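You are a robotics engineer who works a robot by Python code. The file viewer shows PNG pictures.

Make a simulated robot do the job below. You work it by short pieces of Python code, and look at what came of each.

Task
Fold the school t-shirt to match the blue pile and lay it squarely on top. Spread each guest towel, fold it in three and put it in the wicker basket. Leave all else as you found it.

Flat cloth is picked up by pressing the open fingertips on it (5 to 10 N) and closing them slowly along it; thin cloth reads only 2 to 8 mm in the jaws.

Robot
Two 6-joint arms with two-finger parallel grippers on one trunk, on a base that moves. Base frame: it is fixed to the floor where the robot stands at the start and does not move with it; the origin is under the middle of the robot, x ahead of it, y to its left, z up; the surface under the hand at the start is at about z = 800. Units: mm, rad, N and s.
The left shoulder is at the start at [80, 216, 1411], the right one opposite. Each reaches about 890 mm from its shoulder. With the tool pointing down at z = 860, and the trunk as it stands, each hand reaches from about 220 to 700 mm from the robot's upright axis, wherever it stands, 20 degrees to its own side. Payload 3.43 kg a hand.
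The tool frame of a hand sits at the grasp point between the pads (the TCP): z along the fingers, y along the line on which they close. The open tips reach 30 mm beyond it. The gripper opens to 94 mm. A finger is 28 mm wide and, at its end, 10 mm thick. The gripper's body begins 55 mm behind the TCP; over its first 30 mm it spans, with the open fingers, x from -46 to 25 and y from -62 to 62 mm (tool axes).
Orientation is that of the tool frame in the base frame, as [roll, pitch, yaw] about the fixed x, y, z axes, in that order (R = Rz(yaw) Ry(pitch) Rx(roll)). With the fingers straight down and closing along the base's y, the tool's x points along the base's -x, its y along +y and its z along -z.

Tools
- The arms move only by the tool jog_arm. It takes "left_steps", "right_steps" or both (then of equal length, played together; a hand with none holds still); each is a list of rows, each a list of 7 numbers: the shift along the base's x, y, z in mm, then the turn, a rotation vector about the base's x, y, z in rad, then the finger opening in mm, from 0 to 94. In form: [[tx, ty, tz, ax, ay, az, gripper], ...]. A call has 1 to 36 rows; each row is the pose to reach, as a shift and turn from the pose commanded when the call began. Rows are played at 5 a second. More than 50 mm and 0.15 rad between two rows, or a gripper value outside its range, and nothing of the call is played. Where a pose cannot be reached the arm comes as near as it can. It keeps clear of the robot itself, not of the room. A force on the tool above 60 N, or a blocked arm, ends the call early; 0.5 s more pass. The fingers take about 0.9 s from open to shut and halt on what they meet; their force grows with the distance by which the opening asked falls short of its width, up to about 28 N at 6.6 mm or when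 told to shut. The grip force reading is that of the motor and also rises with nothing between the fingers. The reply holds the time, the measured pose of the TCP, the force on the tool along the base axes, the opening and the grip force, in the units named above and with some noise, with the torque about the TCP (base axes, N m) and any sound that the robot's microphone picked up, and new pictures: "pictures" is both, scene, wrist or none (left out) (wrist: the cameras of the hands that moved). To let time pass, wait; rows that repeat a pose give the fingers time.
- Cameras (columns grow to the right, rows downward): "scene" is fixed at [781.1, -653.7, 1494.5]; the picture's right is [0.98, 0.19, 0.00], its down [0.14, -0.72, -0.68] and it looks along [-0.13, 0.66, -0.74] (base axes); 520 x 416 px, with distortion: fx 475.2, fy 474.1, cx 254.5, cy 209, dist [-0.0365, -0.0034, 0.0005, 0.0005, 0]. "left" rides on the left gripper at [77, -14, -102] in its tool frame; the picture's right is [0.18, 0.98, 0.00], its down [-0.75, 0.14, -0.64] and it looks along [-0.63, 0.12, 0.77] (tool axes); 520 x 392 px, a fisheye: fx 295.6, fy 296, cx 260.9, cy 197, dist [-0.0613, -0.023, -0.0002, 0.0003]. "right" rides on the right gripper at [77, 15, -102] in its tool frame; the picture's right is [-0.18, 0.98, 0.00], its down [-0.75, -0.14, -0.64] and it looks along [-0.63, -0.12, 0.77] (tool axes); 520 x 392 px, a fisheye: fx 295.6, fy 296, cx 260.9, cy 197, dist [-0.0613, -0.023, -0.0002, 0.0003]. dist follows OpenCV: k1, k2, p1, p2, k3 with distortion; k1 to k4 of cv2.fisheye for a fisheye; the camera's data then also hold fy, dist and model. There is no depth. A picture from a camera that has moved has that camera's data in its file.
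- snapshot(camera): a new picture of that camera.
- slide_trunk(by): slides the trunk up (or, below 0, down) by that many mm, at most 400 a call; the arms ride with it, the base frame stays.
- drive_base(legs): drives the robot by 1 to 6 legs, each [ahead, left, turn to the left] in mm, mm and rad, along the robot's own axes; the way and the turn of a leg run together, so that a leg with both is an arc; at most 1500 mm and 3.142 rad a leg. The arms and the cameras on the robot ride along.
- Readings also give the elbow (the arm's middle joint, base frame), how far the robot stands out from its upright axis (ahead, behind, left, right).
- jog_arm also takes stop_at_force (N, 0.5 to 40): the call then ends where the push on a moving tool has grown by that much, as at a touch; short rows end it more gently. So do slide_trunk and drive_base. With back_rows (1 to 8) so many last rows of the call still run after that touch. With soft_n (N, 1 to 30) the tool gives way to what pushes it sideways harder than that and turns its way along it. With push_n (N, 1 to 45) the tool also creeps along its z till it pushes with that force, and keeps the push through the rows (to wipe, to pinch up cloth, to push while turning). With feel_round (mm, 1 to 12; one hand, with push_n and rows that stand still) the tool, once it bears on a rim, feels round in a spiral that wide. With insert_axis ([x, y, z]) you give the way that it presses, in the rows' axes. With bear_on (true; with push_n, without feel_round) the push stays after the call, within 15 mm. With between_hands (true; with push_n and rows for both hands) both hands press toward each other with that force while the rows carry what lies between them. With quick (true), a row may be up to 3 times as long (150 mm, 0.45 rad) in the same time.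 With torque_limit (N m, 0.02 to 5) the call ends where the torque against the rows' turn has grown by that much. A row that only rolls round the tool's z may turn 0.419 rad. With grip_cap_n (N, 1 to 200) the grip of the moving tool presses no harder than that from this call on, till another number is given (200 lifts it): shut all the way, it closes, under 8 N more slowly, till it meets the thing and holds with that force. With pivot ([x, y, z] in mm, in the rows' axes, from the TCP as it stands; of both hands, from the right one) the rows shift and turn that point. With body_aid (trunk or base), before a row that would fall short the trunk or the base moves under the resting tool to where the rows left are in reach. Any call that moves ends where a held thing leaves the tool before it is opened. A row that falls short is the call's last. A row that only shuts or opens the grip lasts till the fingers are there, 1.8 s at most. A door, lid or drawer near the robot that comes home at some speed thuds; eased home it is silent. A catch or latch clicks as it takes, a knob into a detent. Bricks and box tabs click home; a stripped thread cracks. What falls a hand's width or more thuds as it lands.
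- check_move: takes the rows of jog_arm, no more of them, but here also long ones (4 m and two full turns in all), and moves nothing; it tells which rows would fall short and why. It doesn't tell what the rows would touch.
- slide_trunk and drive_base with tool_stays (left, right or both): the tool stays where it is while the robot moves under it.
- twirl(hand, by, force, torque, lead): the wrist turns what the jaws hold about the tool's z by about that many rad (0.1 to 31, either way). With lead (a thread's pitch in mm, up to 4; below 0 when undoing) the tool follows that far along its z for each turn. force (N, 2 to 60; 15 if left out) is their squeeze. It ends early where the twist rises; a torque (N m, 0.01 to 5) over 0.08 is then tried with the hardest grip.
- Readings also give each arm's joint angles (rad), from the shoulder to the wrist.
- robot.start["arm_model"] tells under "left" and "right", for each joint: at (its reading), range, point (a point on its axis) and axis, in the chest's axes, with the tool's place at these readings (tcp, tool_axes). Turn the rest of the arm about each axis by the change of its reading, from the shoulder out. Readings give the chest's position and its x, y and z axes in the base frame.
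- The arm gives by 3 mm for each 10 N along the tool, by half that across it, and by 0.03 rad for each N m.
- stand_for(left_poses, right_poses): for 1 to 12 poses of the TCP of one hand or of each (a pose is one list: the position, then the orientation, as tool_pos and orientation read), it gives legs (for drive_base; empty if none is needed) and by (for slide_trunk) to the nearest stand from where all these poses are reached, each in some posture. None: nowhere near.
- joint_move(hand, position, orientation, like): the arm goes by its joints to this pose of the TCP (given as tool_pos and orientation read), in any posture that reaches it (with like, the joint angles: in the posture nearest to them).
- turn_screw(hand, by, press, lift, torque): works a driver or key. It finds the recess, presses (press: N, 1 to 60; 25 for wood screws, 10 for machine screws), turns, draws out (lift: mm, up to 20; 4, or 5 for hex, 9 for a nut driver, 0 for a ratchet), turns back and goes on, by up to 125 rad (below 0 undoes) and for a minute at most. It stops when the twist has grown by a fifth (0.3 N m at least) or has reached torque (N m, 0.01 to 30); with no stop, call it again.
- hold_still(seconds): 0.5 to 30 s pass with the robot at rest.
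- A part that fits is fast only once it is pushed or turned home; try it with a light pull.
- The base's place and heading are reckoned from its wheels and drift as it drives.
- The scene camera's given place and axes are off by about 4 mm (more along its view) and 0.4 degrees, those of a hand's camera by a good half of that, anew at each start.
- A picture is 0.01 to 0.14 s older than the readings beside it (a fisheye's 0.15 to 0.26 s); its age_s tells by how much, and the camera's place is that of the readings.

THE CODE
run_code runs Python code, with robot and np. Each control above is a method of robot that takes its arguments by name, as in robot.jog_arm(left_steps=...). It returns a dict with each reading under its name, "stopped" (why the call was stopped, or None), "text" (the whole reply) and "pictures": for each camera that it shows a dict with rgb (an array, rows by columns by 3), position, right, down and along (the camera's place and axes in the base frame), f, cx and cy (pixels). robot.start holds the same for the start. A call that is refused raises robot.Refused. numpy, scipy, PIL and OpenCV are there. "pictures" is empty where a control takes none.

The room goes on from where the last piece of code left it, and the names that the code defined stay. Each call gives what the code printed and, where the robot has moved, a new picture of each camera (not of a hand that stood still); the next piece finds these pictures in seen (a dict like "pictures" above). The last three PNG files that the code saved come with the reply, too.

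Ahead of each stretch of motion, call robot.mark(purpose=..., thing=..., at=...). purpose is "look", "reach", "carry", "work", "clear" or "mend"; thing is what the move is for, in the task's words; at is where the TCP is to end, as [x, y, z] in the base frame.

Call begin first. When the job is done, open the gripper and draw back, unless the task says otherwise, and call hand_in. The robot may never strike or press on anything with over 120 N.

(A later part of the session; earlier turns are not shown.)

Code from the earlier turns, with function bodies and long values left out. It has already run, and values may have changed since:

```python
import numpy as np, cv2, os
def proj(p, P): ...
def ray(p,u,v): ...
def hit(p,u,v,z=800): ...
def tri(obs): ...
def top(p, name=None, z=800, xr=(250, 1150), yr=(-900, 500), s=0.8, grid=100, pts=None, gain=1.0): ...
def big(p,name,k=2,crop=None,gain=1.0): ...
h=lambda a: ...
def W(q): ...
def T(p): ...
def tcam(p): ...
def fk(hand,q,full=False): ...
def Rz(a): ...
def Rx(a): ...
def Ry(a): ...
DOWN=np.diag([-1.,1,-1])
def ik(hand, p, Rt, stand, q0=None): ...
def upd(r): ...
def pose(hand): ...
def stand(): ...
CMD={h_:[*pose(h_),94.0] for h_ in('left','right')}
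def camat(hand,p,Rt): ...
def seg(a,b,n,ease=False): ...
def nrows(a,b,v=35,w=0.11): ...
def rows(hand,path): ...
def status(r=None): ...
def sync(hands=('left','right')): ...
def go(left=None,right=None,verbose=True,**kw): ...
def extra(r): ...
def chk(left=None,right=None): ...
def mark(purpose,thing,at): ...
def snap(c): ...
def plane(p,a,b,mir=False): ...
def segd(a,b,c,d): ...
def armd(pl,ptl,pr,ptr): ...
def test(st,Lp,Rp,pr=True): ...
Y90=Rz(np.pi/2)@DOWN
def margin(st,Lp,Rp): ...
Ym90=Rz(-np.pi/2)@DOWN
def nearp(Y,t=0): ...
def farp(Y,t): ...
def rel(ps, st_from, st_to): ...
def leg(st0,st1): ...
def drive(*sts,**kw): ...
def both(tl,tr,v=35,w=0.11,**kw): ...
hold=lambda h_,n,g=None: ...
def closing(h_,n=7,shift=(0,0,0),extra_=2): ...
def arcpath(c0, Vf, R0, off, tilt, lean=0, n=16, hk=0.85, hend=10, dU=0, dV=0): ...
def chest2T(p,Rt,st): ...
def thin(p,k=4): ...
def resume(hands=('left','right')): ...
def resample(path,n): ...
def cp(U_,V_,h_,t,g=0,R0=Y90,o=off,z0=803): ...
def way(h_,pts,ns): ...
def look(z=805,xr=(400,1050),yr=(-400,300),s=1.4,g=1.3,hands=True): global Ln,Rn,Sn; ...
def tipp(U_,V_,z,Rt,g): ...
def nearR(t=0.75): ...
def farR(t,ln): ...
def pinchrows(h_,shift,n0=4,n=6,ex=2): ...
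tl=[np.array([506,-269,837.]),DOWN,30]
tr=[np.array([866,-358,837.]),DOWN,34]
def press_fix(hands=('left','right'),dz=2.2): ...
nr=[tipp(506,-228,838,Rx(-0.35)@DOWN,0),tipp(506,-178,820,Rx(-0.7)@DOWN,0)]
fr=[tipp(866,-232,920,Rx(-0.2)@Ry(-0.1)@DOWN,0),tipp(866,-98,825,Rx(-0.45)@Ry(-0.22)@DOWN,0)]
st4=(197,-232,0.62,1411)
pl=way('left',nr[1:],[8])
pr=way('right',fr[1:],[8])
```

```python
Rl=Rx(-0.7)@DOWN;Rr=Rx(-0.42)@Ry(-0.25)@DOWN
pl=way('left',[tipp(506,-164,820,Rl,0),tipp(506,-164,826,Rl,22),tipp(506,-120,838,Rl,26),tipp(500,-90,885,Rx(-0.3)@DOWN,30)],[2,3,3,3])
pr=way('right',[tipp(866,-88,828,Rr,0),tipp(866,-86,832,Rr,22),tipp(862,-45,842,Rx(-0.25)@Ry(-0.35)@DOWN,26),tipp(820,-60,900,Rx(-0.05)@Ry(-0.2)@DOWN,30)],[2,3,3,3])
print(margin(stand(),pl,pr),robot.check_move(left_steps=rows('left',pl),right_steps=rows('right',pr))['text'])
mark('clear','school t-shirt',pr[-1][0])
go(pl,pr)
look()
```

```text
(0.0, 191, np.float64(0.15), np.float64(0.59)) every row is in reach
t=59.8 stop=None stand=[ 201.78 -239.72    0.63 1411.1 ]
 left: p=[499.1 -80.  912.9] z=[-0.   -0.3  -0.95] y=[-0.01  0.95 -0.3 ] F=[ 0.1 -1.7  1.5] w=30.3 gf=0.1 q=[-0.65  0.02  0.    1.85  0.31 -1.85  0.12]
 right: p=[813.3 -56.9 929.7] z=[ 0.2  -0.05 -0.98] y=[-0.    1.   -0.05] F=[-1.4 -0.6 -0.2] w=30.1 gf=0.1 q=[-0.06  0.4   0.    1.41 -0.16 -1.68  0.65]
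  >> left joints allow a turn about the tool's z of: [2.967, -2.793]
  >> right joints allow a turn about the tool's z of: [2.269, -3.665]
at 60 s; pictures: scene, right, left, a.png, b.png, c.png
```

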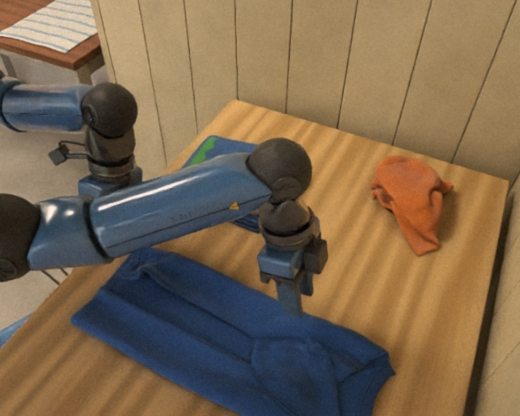

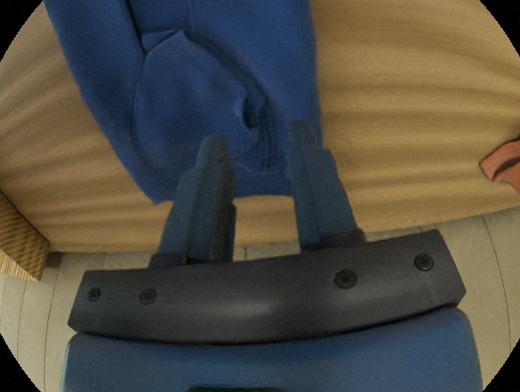

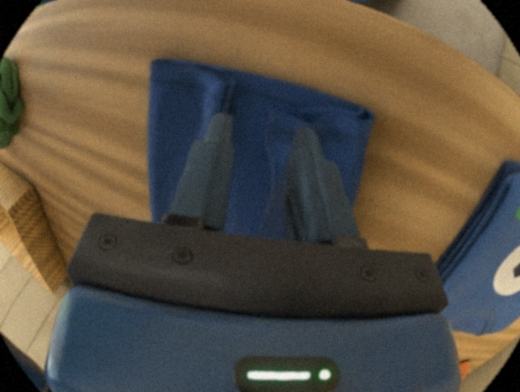

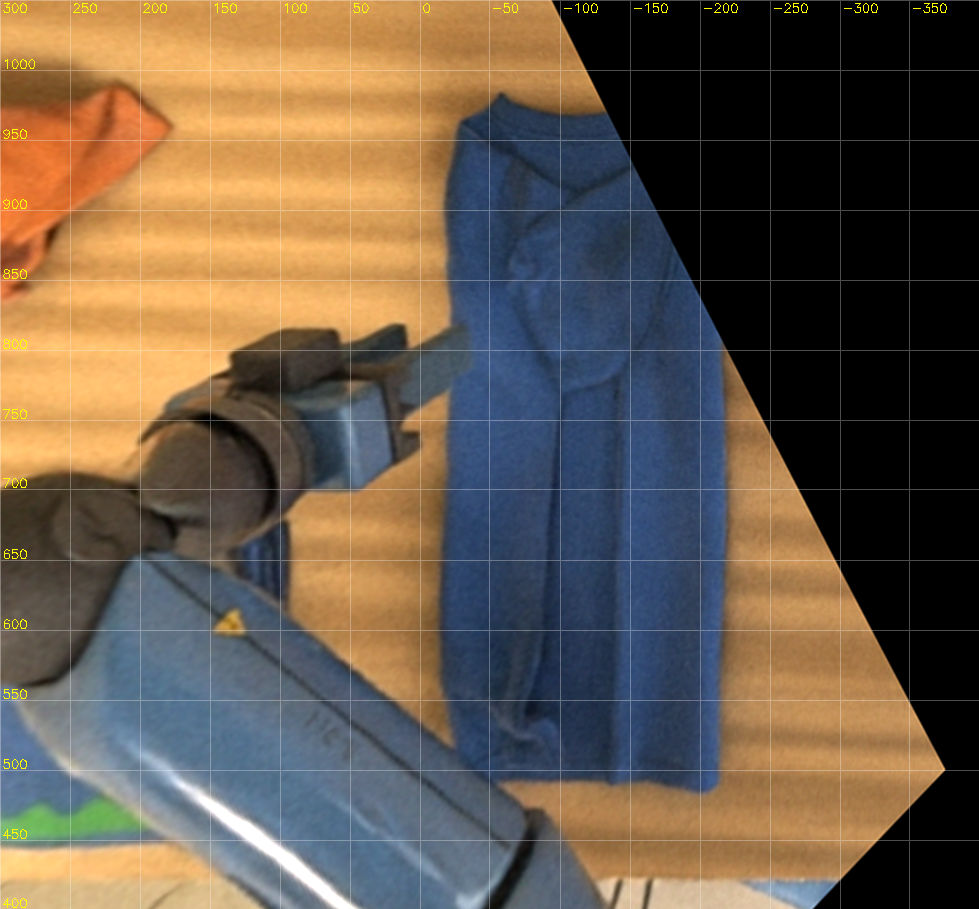

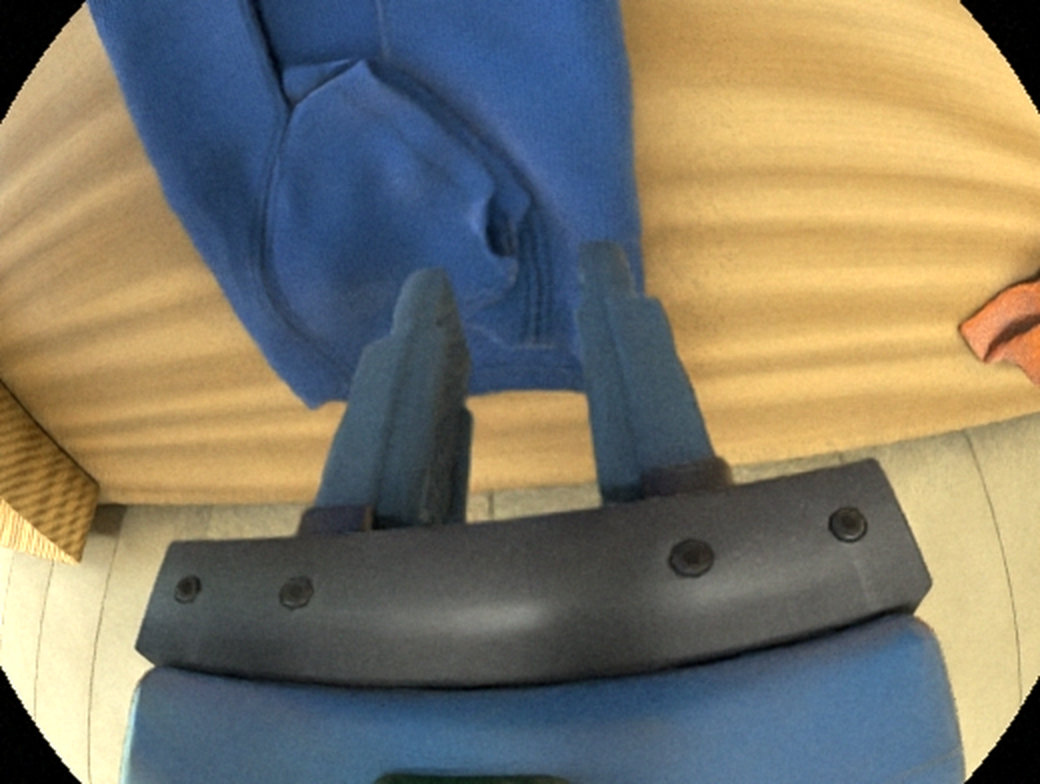

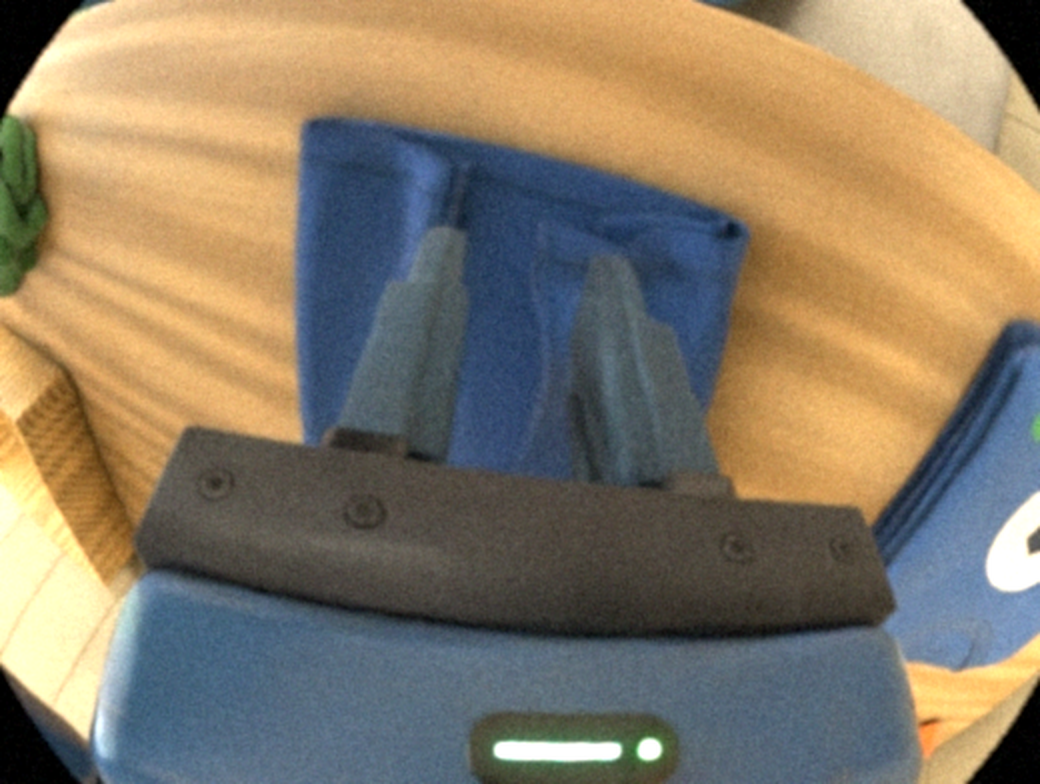

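```python
def two(U_,z,t,g,Vc=-120,half=70):
    # t>0: fingers point away from the robot
    return tipp(U_,Vc+half,z,Ry(-t)@Ym90,g),tipp(U_,Vc-half,z,Ry(-t)@Y90,g)
def m2(st,lst): 
    a=[two(*x,0) for x in lst];return margin(st,[x[0] for x in a],[x[1] for x in a])
for U0 in(20,60,100,140,197):
  for cz in(1411,1350):
    st=(U0,-120,0,cz)
    print(st,[ (lambda m:('ok %.2f %.2f'%(m[2],m[3]) if m[0]<1 else 'NO %d'%m[0]))(m2(st,[x])) for x in[(518,803,0),(520,1000,0.5),(620,1000,0.3),(700,930,0.1),(800,835,-0.3),(800,835,0)]])
```

```text
(20, -120, 0, 1411) ['ok 0.42 1.34', 'ok 0.28 2.13', 'ok 0.19 1.68', 'ok 0.44 0.90', 'NO 126', 'NO 83']
(20, -120, 0, 1350) ['ok 0.23 1.53', 'ok 0.08 2.22', 'ok 0.03 1.77', 'ok 0.27 1.07', 'NO 108', 'NO 63']
(60, -120, 0, 1411) ['ok 0.38 1.49', 'ok 0.25 2.23', 'ok 0.14 1.83', 'ok 0.33 1.17', 'NO 100', 'NO 56']
(60, -120, 0, 1350) ['ok 0.19 1.67', 'ok 0.05 2.34', 'NO 6', 'ok 0.16 1.30', 'NO 81', 'NO 35']
(100, -120, 0, 1411) ['ok 0.36 1.62', 'ok 0.24 2.33', 'ok 0.09 1.97', 'ok 0.24 1.37', 'NO 74', 'NO 29']
(100, -120, 0, 1350) ['ok 0.17 1.80', 'ok 0.01 2.44', 'NO 16', 'ok 0.08 1.49', 'NO 55', 'NO 9']
(140, -120, 0, 1411) ['ok 0.35 1.73', 'ok 0.22 2.41', 'ok 0.05 2.09', 'ok 0.18 1.54', 'NO 49', 'NO 4']
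(140, -120, 0, 1350) ['ok 0.16 1.91', 'NO 1', 'NO 23', 'ok 0.01 1.66', 'NO 30', 'ok 0.48 0.74']
(197, -120, 0, 1411) ['ok 0.35 1.86', 'ok 0.20 2.51', 'ok 0.01 2.25', 'ok 0.11 1.76', 'NO 15', 'ok 0.50 0.93']
(197, -120, 0, 1350) ['ok 0.16 2.04', 'NO 22', 'NO 30', 'NO 13', 'ok 0.31 0.52', 'ok 0.30 1.15']
at 60 s; pictures: none, as the robot has not moved
```

```python
mark('reach','school t-shirt',(518,-190,875))
drive((194,-120,0,1411))
tl,tr=two(518,850,0,38)
pl,pr=both(tl,tr);print(margin(stand(),pl,pr),robot.check_move(left_steps=rows('left',pl),right_steps=rows('right',pr))['text'])
go(pl,pr)
Rn=snap('right');Ln=snap('left');Sn=snap('scene')
top(Rn,'a.png',z=808,xr=(400,700),yr=(-300,0),s=2.5,grid=50,gain=1.5)
top(Ln,'b.png',z=808,xr=(400,700),yr=(-240,60),s=2.5,grid=50,gain=1.5)
```

```text
t=62.1 stop=None stand=[ 192.87 -109.44   -0.01 1411.1 ]
 left: p=[ 523.  -165.4  912.8] z=[-0.18 -0.24 -0.95] y=[ 0.56  0.77 -0.3 ] F=[-0.5 -1.7  1.3] w=30.3 gf=0.1 q=[-0.65  0.02  0.    1.85  0.31 -1.85  0.12]
 right: p=[ 790.4 -331.6  929.5] z=[ 0.13 -0.15 -0.98] y=[ 0.59  0.81 -0.05] F=[-0.1  0.1 -0.2] w=30.1 gf=0.1 q=[-0.06  0.4   0.    1.4  -0.16 -1.68  0.65]
(0.0, 140, np.float64(0.12), np.float64(1.44)) every row is in reach
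t=66.6 stop=None stand=[ 193.   -109.19   -0.01 1411.1 ]
 left: p=[518.6 -49.  879.9] z=[-0.  0. -1.] y=[ 1. -0. -0.] F=[1.1 0.2 1.7] w=36.3 gf=0.0 q=[-0.55 -0.18  0.    1.98  0.   -1.81 -1.02]
 right: p=[ 518.1 -189.2  879.5] z=[ 0. -0. -1.] y=[-1.  0. -0.] F=[ 0.6 -0.9  0.3] w=39.1 gf=0.0 q=[-0.52 -0.2   0.    2.   -0.   -1.8  -1.06]
  >> left joints allow a turn about the tool's z of: [1.92, -4.014]
  >> right joints allow a turn about the tool's z of: [4.014, -1.92]
at 67 s; pictures: scene, right, left, a.png, b.png
```

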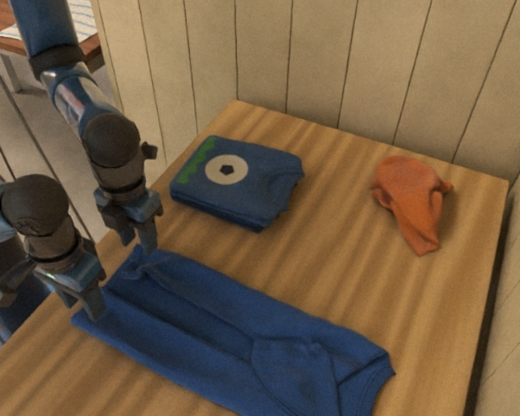

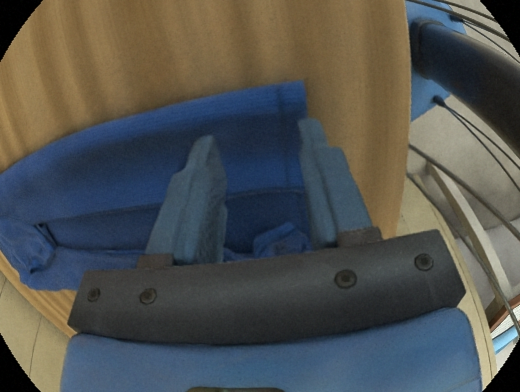

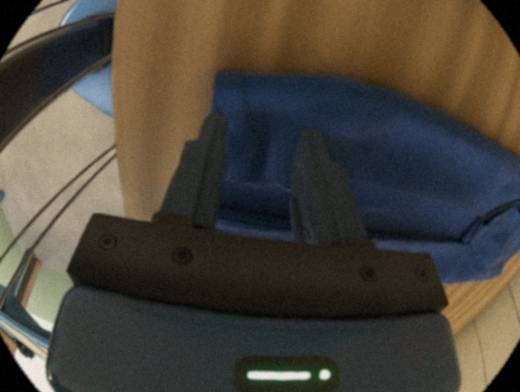

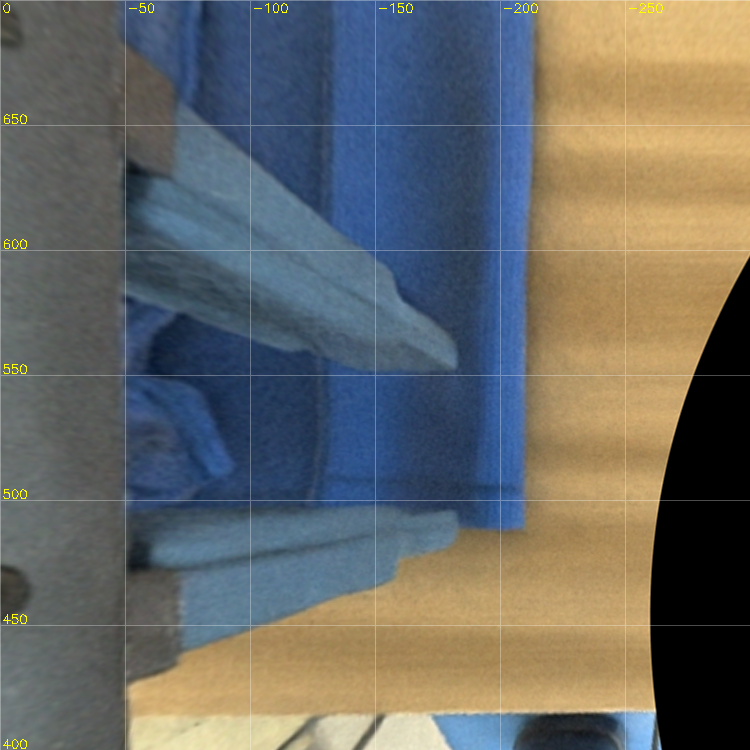

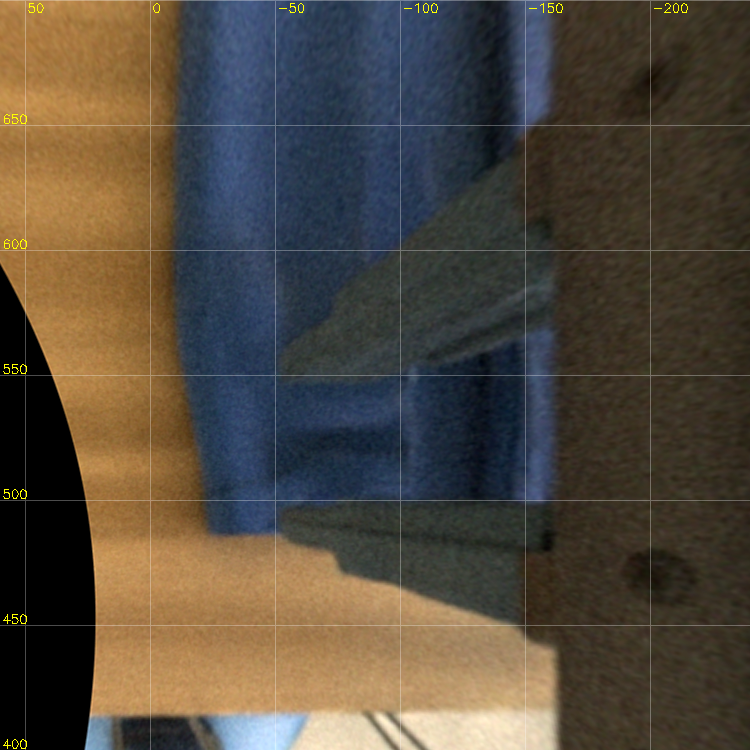

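```python
tl,tr=two(519,810,0,38,Vc=-116)
mark('reach','school t-shirt',(519,-186,836))
sync();pl,pr=both(tl,tr,v=16);go(pl,pr,verbose=False)
mark('work','school t-shirt',(534,-186,836))
go(pinchrows('left',(15,0,0),n=7),pinchrows('right',(15,0,0),n=7),push_n=8)
look()
```

```text
t=70.8 stop=None stand=[ 192.98 -109.1    -0.01 1411.1 ]
 left: p=[532.5 -46.1 835. ] z=[ 0.   -0.01 -1.  ] y=[ 1. -0.  0.] F=[-1.7  0.   5.9] w=3.4 gf=3.2 q=[-0.51 -0.16  0.    1.82  0.   -1.66 -1.05]
 right: p=[ 532.7 -185.7  834.8] z=[-0.  0. -1.] y=[-1.  0.  0.] F=[-1.8  0.   6.9] w=5.0 gf=6.6 q=[-0.5  -0.16  0.    1.82  0.   -1.66 -1.07]
  >> left joints allow a turn about the tool's z of: [1.92, -4.014]
  >> right joints allow a turn about the tool's z of: [4.014, -1.92]
at 71 s; pictures: scene, right, left, a.png, b.png, c.png
```

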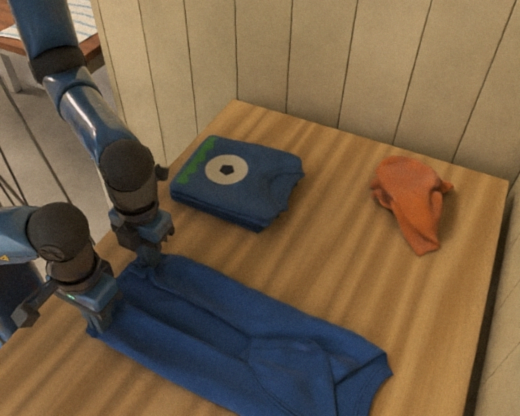

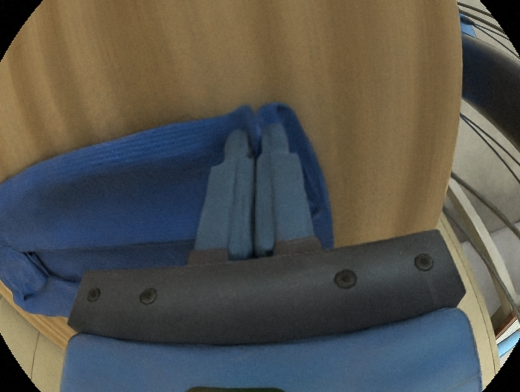

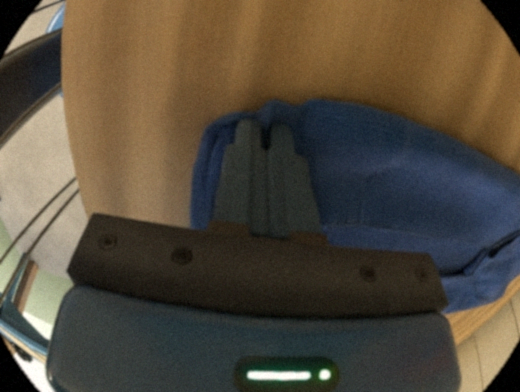

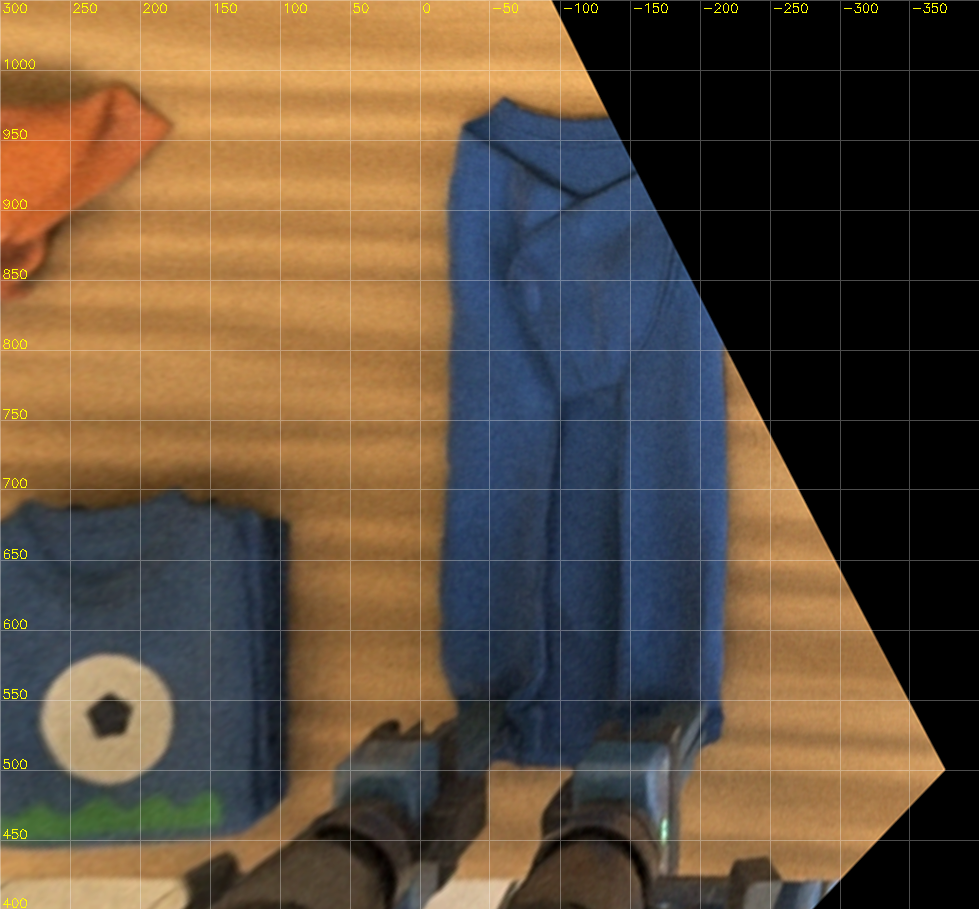

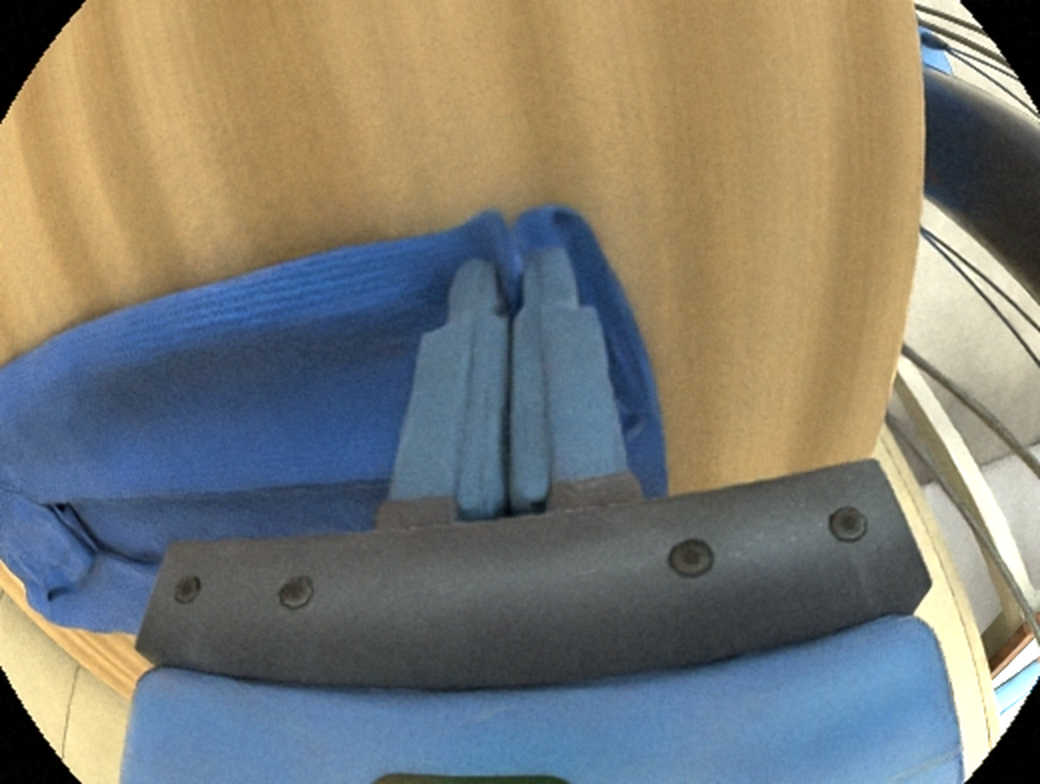

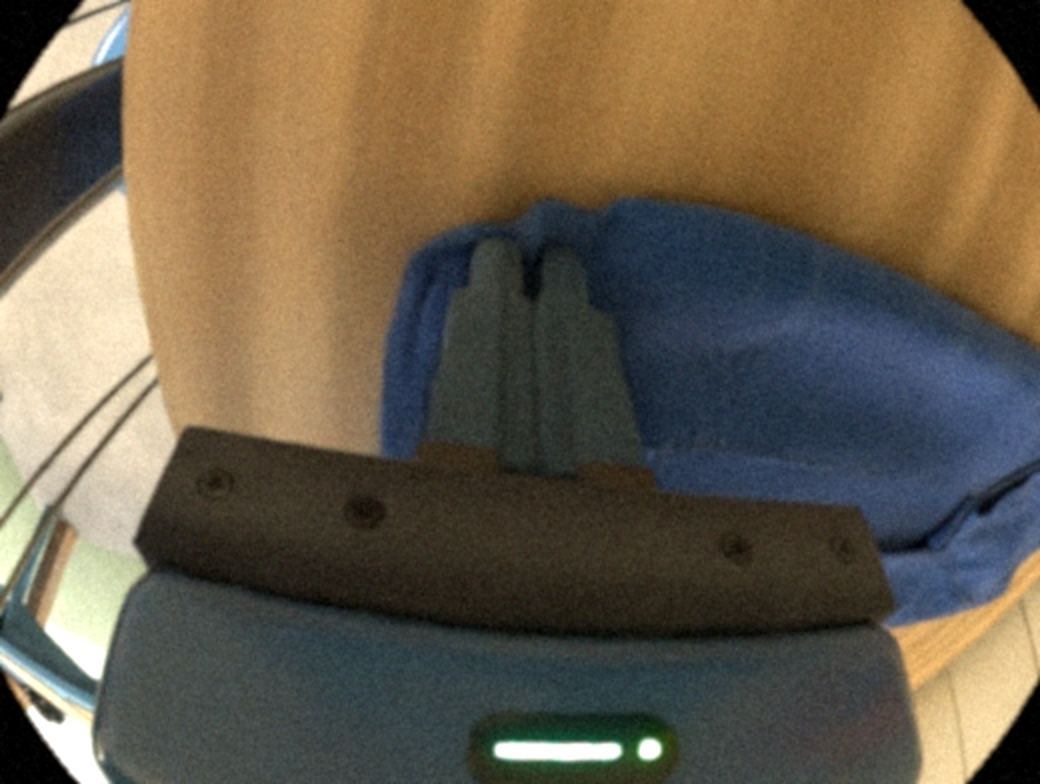

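```python
press_fix()
tl,tr=two(533,885,0.25,0,Vc=-116,half=73)
mark('work','school t-shirt',tr[0])
pl,pr=both(tl,tr,v=16);go(pl,pr)
look()
big(Sn,'a.png',4,(0,150,260,416),1.6)
```

```text
t=72.5 stop=None stand=[ 192.98 -109.1    -0.01 1411.1 ]
 left: p=[526.6 -42.9 914.1] z=[ 0.24  0.   -0.97] y=[ 0.97 -0.    0.24] F=[ 1.8 -0.2  1.4] w=2.4 gf=27.6 q=[-0.62 -0.28  0.    2.15 -0.14 -1.68 -0.98]
 right: p=[ 526.6 -189.1  913.7] z=[ 0.25 -0.   -0.97] y=[-0.97  0.   -0.25] F=[-0.  -0.7  0.6] w=4.6 gf=5.4 q=[-0.6  -0.29  0.    2.16 -0.14 -1.66 -1.  ]
  >> left joints allow a turn about the tool's z of: [1.92, -3.84]
  >> right joints allow a turn about the tool's z of: [4.014, -1.92]
at 72 s; pictures: scene, right, left, b.png, c.png, a.png
```

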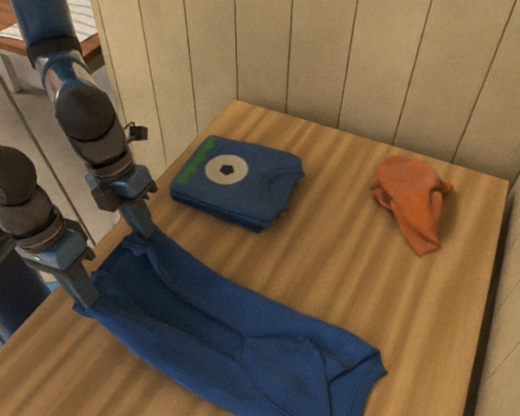

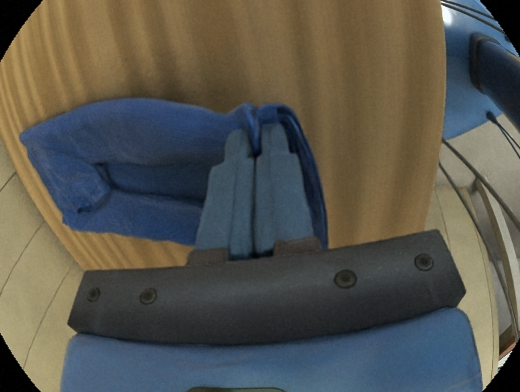

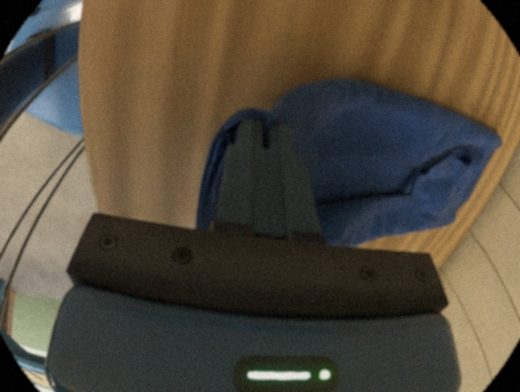

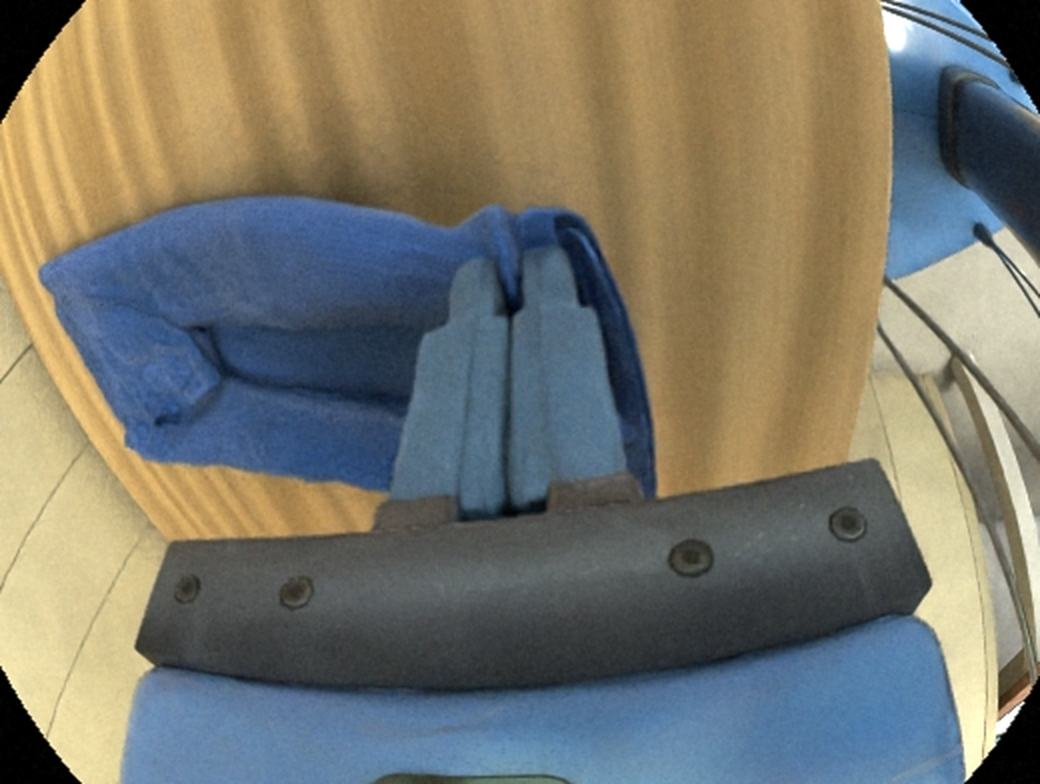

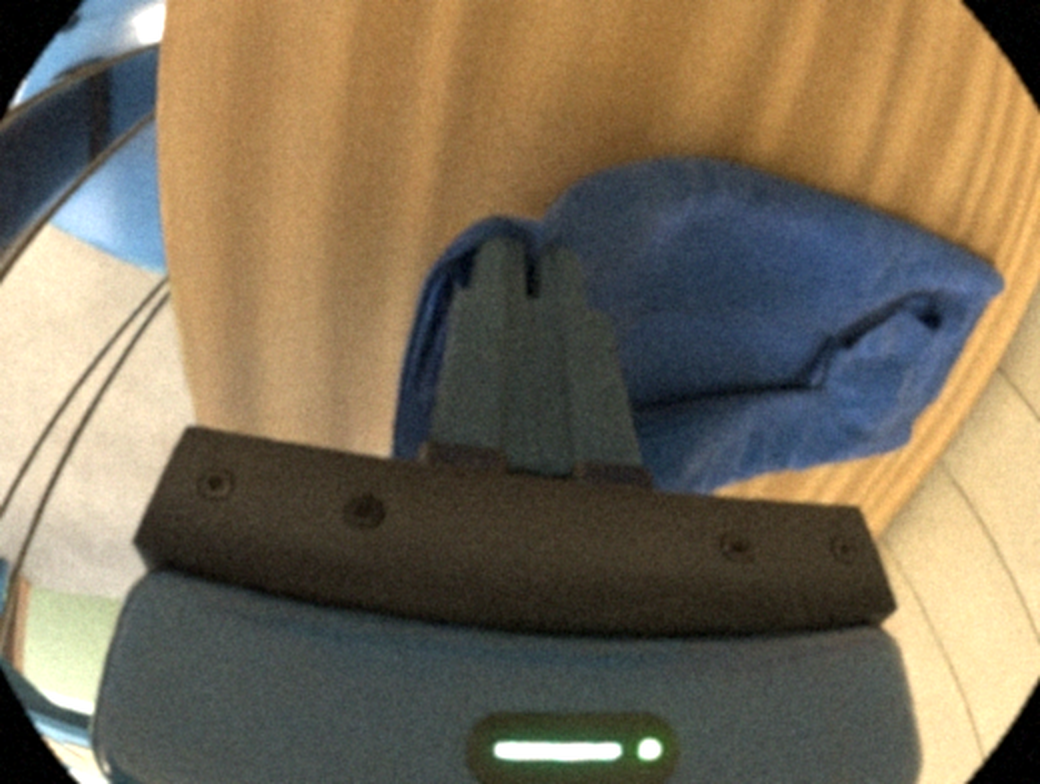

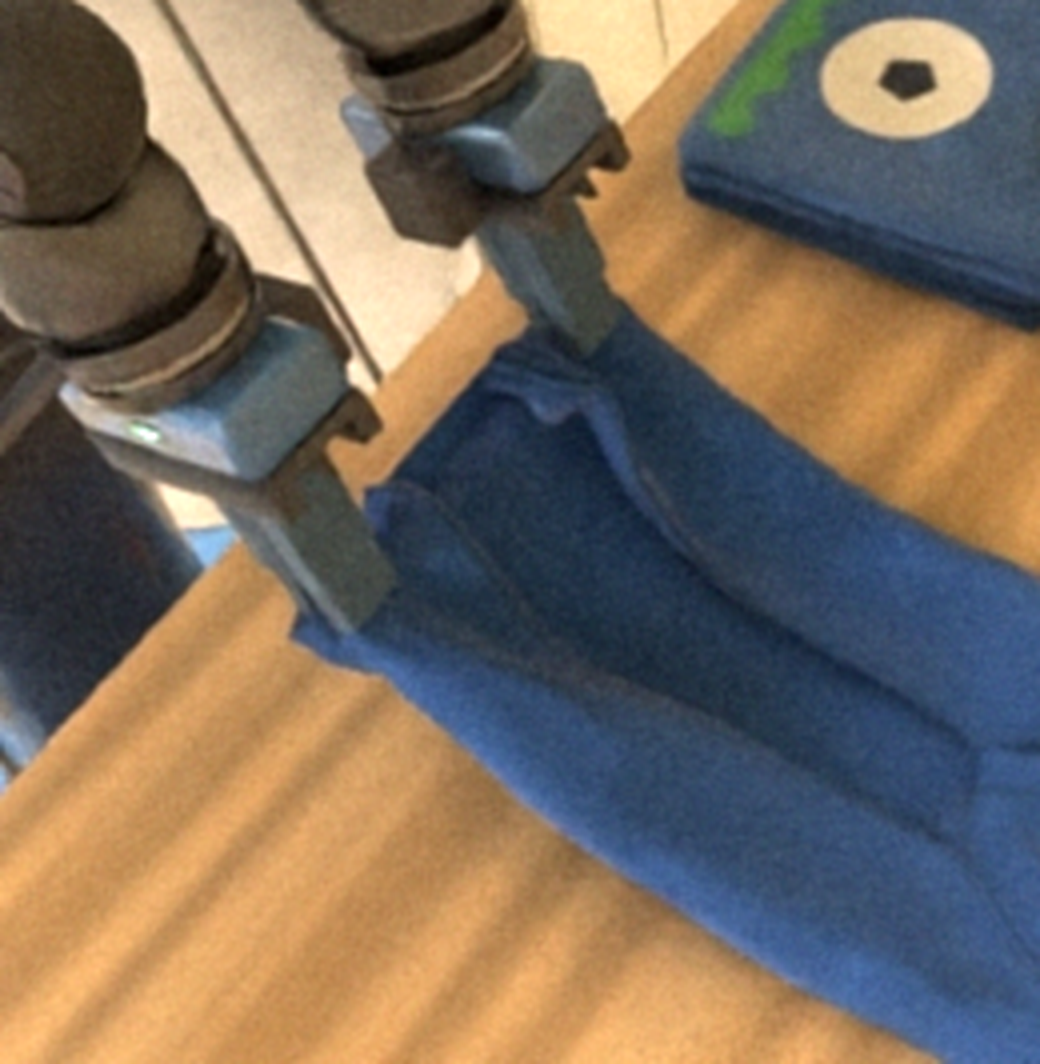

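```python
tl,tr=two(530,1030,0.62,0,Vc=-116,half=75)
pl,pr=both(tl,tr,v=22);print(margin(stand(),pl,pr),robot.check_move(left_steps=rows('left',pl),right_steps=rows('right',pr))['text'])
mark('work','school t-shirt',tr[0])
go(pl,pr)
look()
```

```text
(3.9, 146, np.float64(0.23), np.float64(2.2)) right hand would fall short: row 7 (row 7: joint 3 at its end (1 is at the shoulder); short by 5.0 mm and 0.017 rad; the last pose is in reach with the trunk moved by 50.0 mm; with body_aid the robot looks for a place from which the rows are in reach)
t=74.7 stop=None stand=[ 193.   -109.19   -0.01 1411.1 ]
 left: p=[ 514.5  -41.6 1053.6] z=[ 0.58  0.   -0.82] y=[0.82 0.01 0.58] F=[2.3 0.7 0.5] w=2.5 gf=27.9 q=[-0.87 -0.34  0.    2.56 -0.47 -1.78 -0.9 ]
 right: p=[ 515.3 -190.5 1049.4] z=[ 0.58 -0.01 -0.82] y=[-0.82 -0.   -0.58] F=[ 0.5  0.5 -1.1] w=4.5 gf=5.0 q=[-0.84 -0.35  0.    2.56 -0.45 -1.75 -0.92]
  >> right hand out of reach, approached as far as the arm can: row 7 (row 7: joint 3 at its end (1 is at the shoulder); short by 5.0 mm and 0.017 rad)
  >> left joints allow a turn about the tool's z of: [2.094, -3.84]
  >> right joints allow a turn about the tool's z of: [3.84, -2.094]
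at 75 s; pictures: scene, right, left, a.png, b.png, c.png
```

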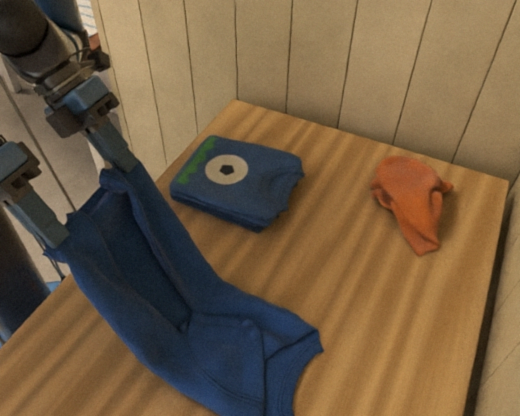

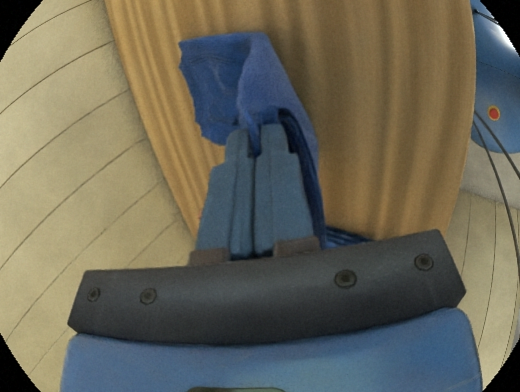

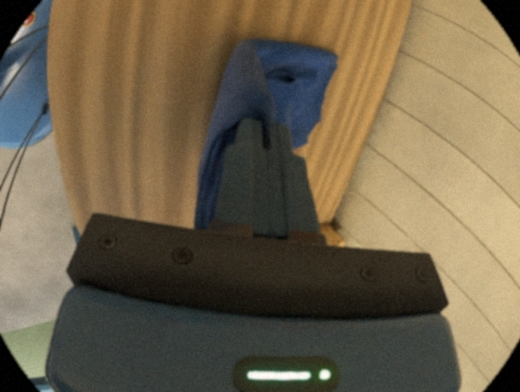

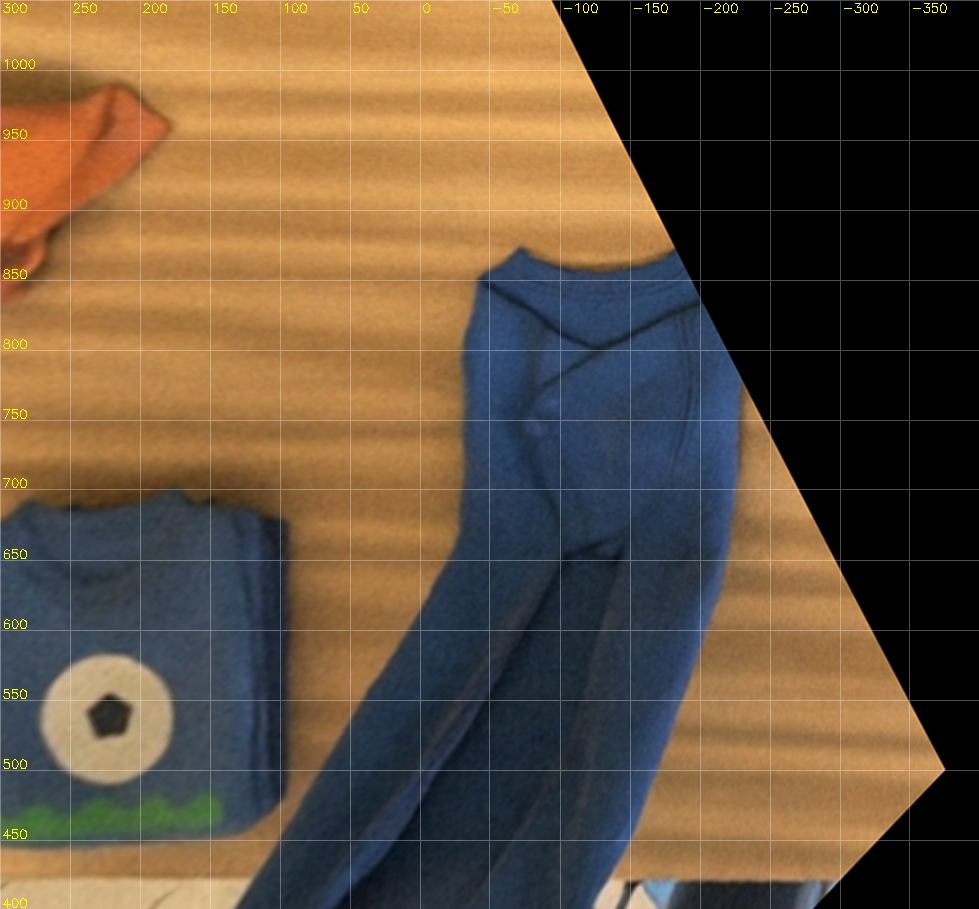

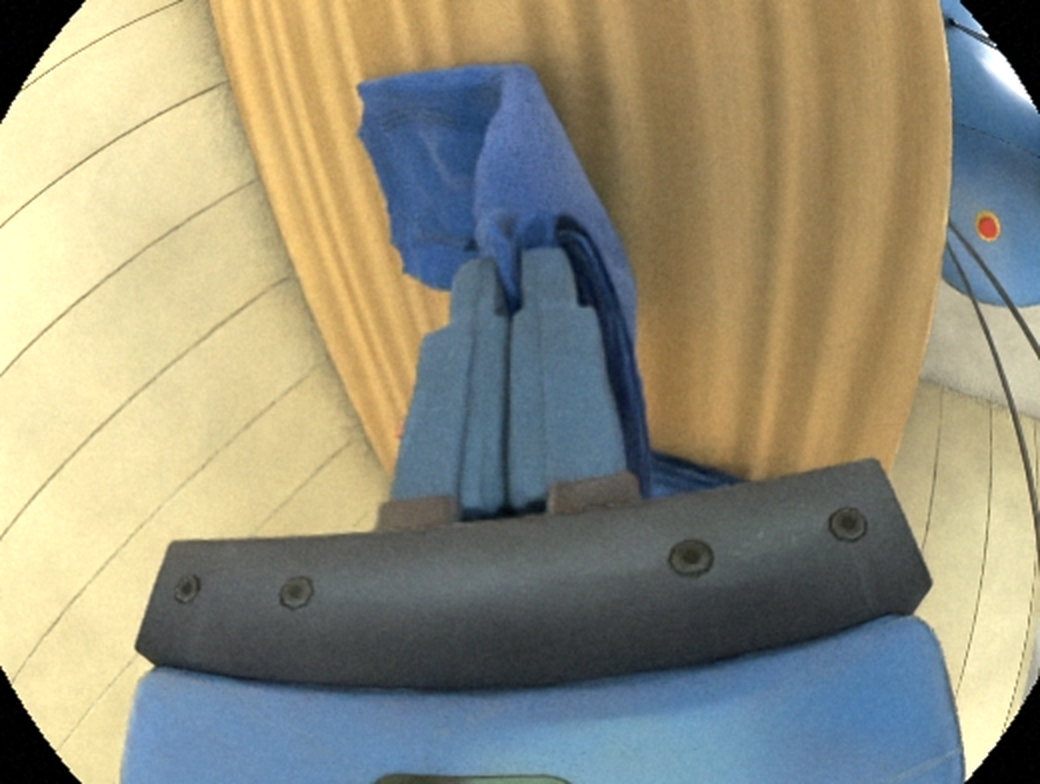

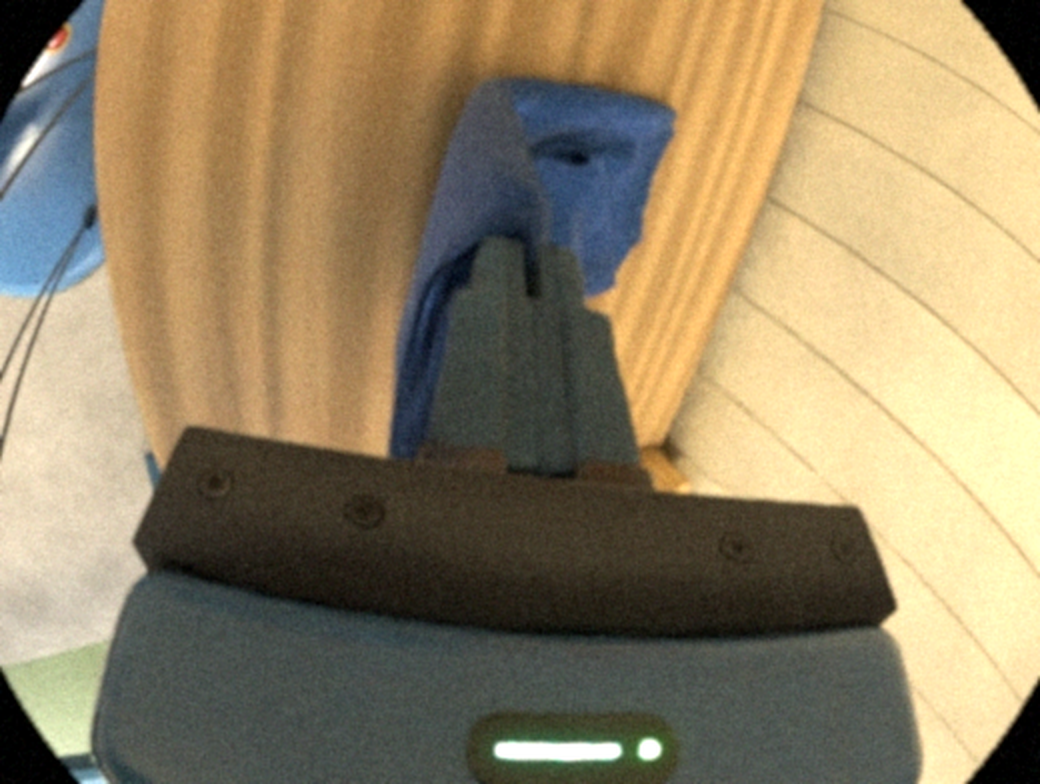

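```python
sync()
k=[two(628,1000,0.3,0,Vc=-119,half=75),two(715,925,0.05,0,Vc=-121,half=74),two(786,846,-0.2,0,Vc=-121,half=73)]
pl=way('left',[x[0] for x in k],[5,5,5]);pr=way('right',[x[1] for x in k],[5,5,5])
print(margin(stand(),pl,pr));t=robot.check_move(left_steps=rows('left',pl),right_steps=rows('right',pr))['text'];print(t)
if t.startswith('every'):
    mark('work','school t-shirt',pr[-1][0])
    go(pl,pr);look()
```

```text
(0.0, 146, np.float64(0.02), np.float64(0.64))
every row is in reach
t=78.3 stop=None stand=[ 192.98 -109.1    -0.01 1411.1 ]
 left: p=[790.7 -48.  877. ] z=[-0.19  0.   -0.98] y=[ 0.98 -0.   -0.19] F=[ 1.1 -2.7  1.3] w=2.4 gf=27.9 q=[-0.26  0.73  0.    0.68  0.05 -1.59 -1.31]
 right: p=[ 791.4 -193.8  875.8] z=[-0.2   0.   -0.98] y=[-0.98  0.    0.2 ] F=[ 1.1  0.2 -0.5] w=4.3 gf=5.0 q=[-0.24  0.74  0.    0.66  0.05 -1.59 -1.34]
  >> left joints allow a turn about the tool's z of: [1.571, -4.189]
  >> right joints allow a turn about the tool's z of: [4.189, -1.571]
at 78 s; pictures: scene, right, left, a.png, b.png, c.png
```

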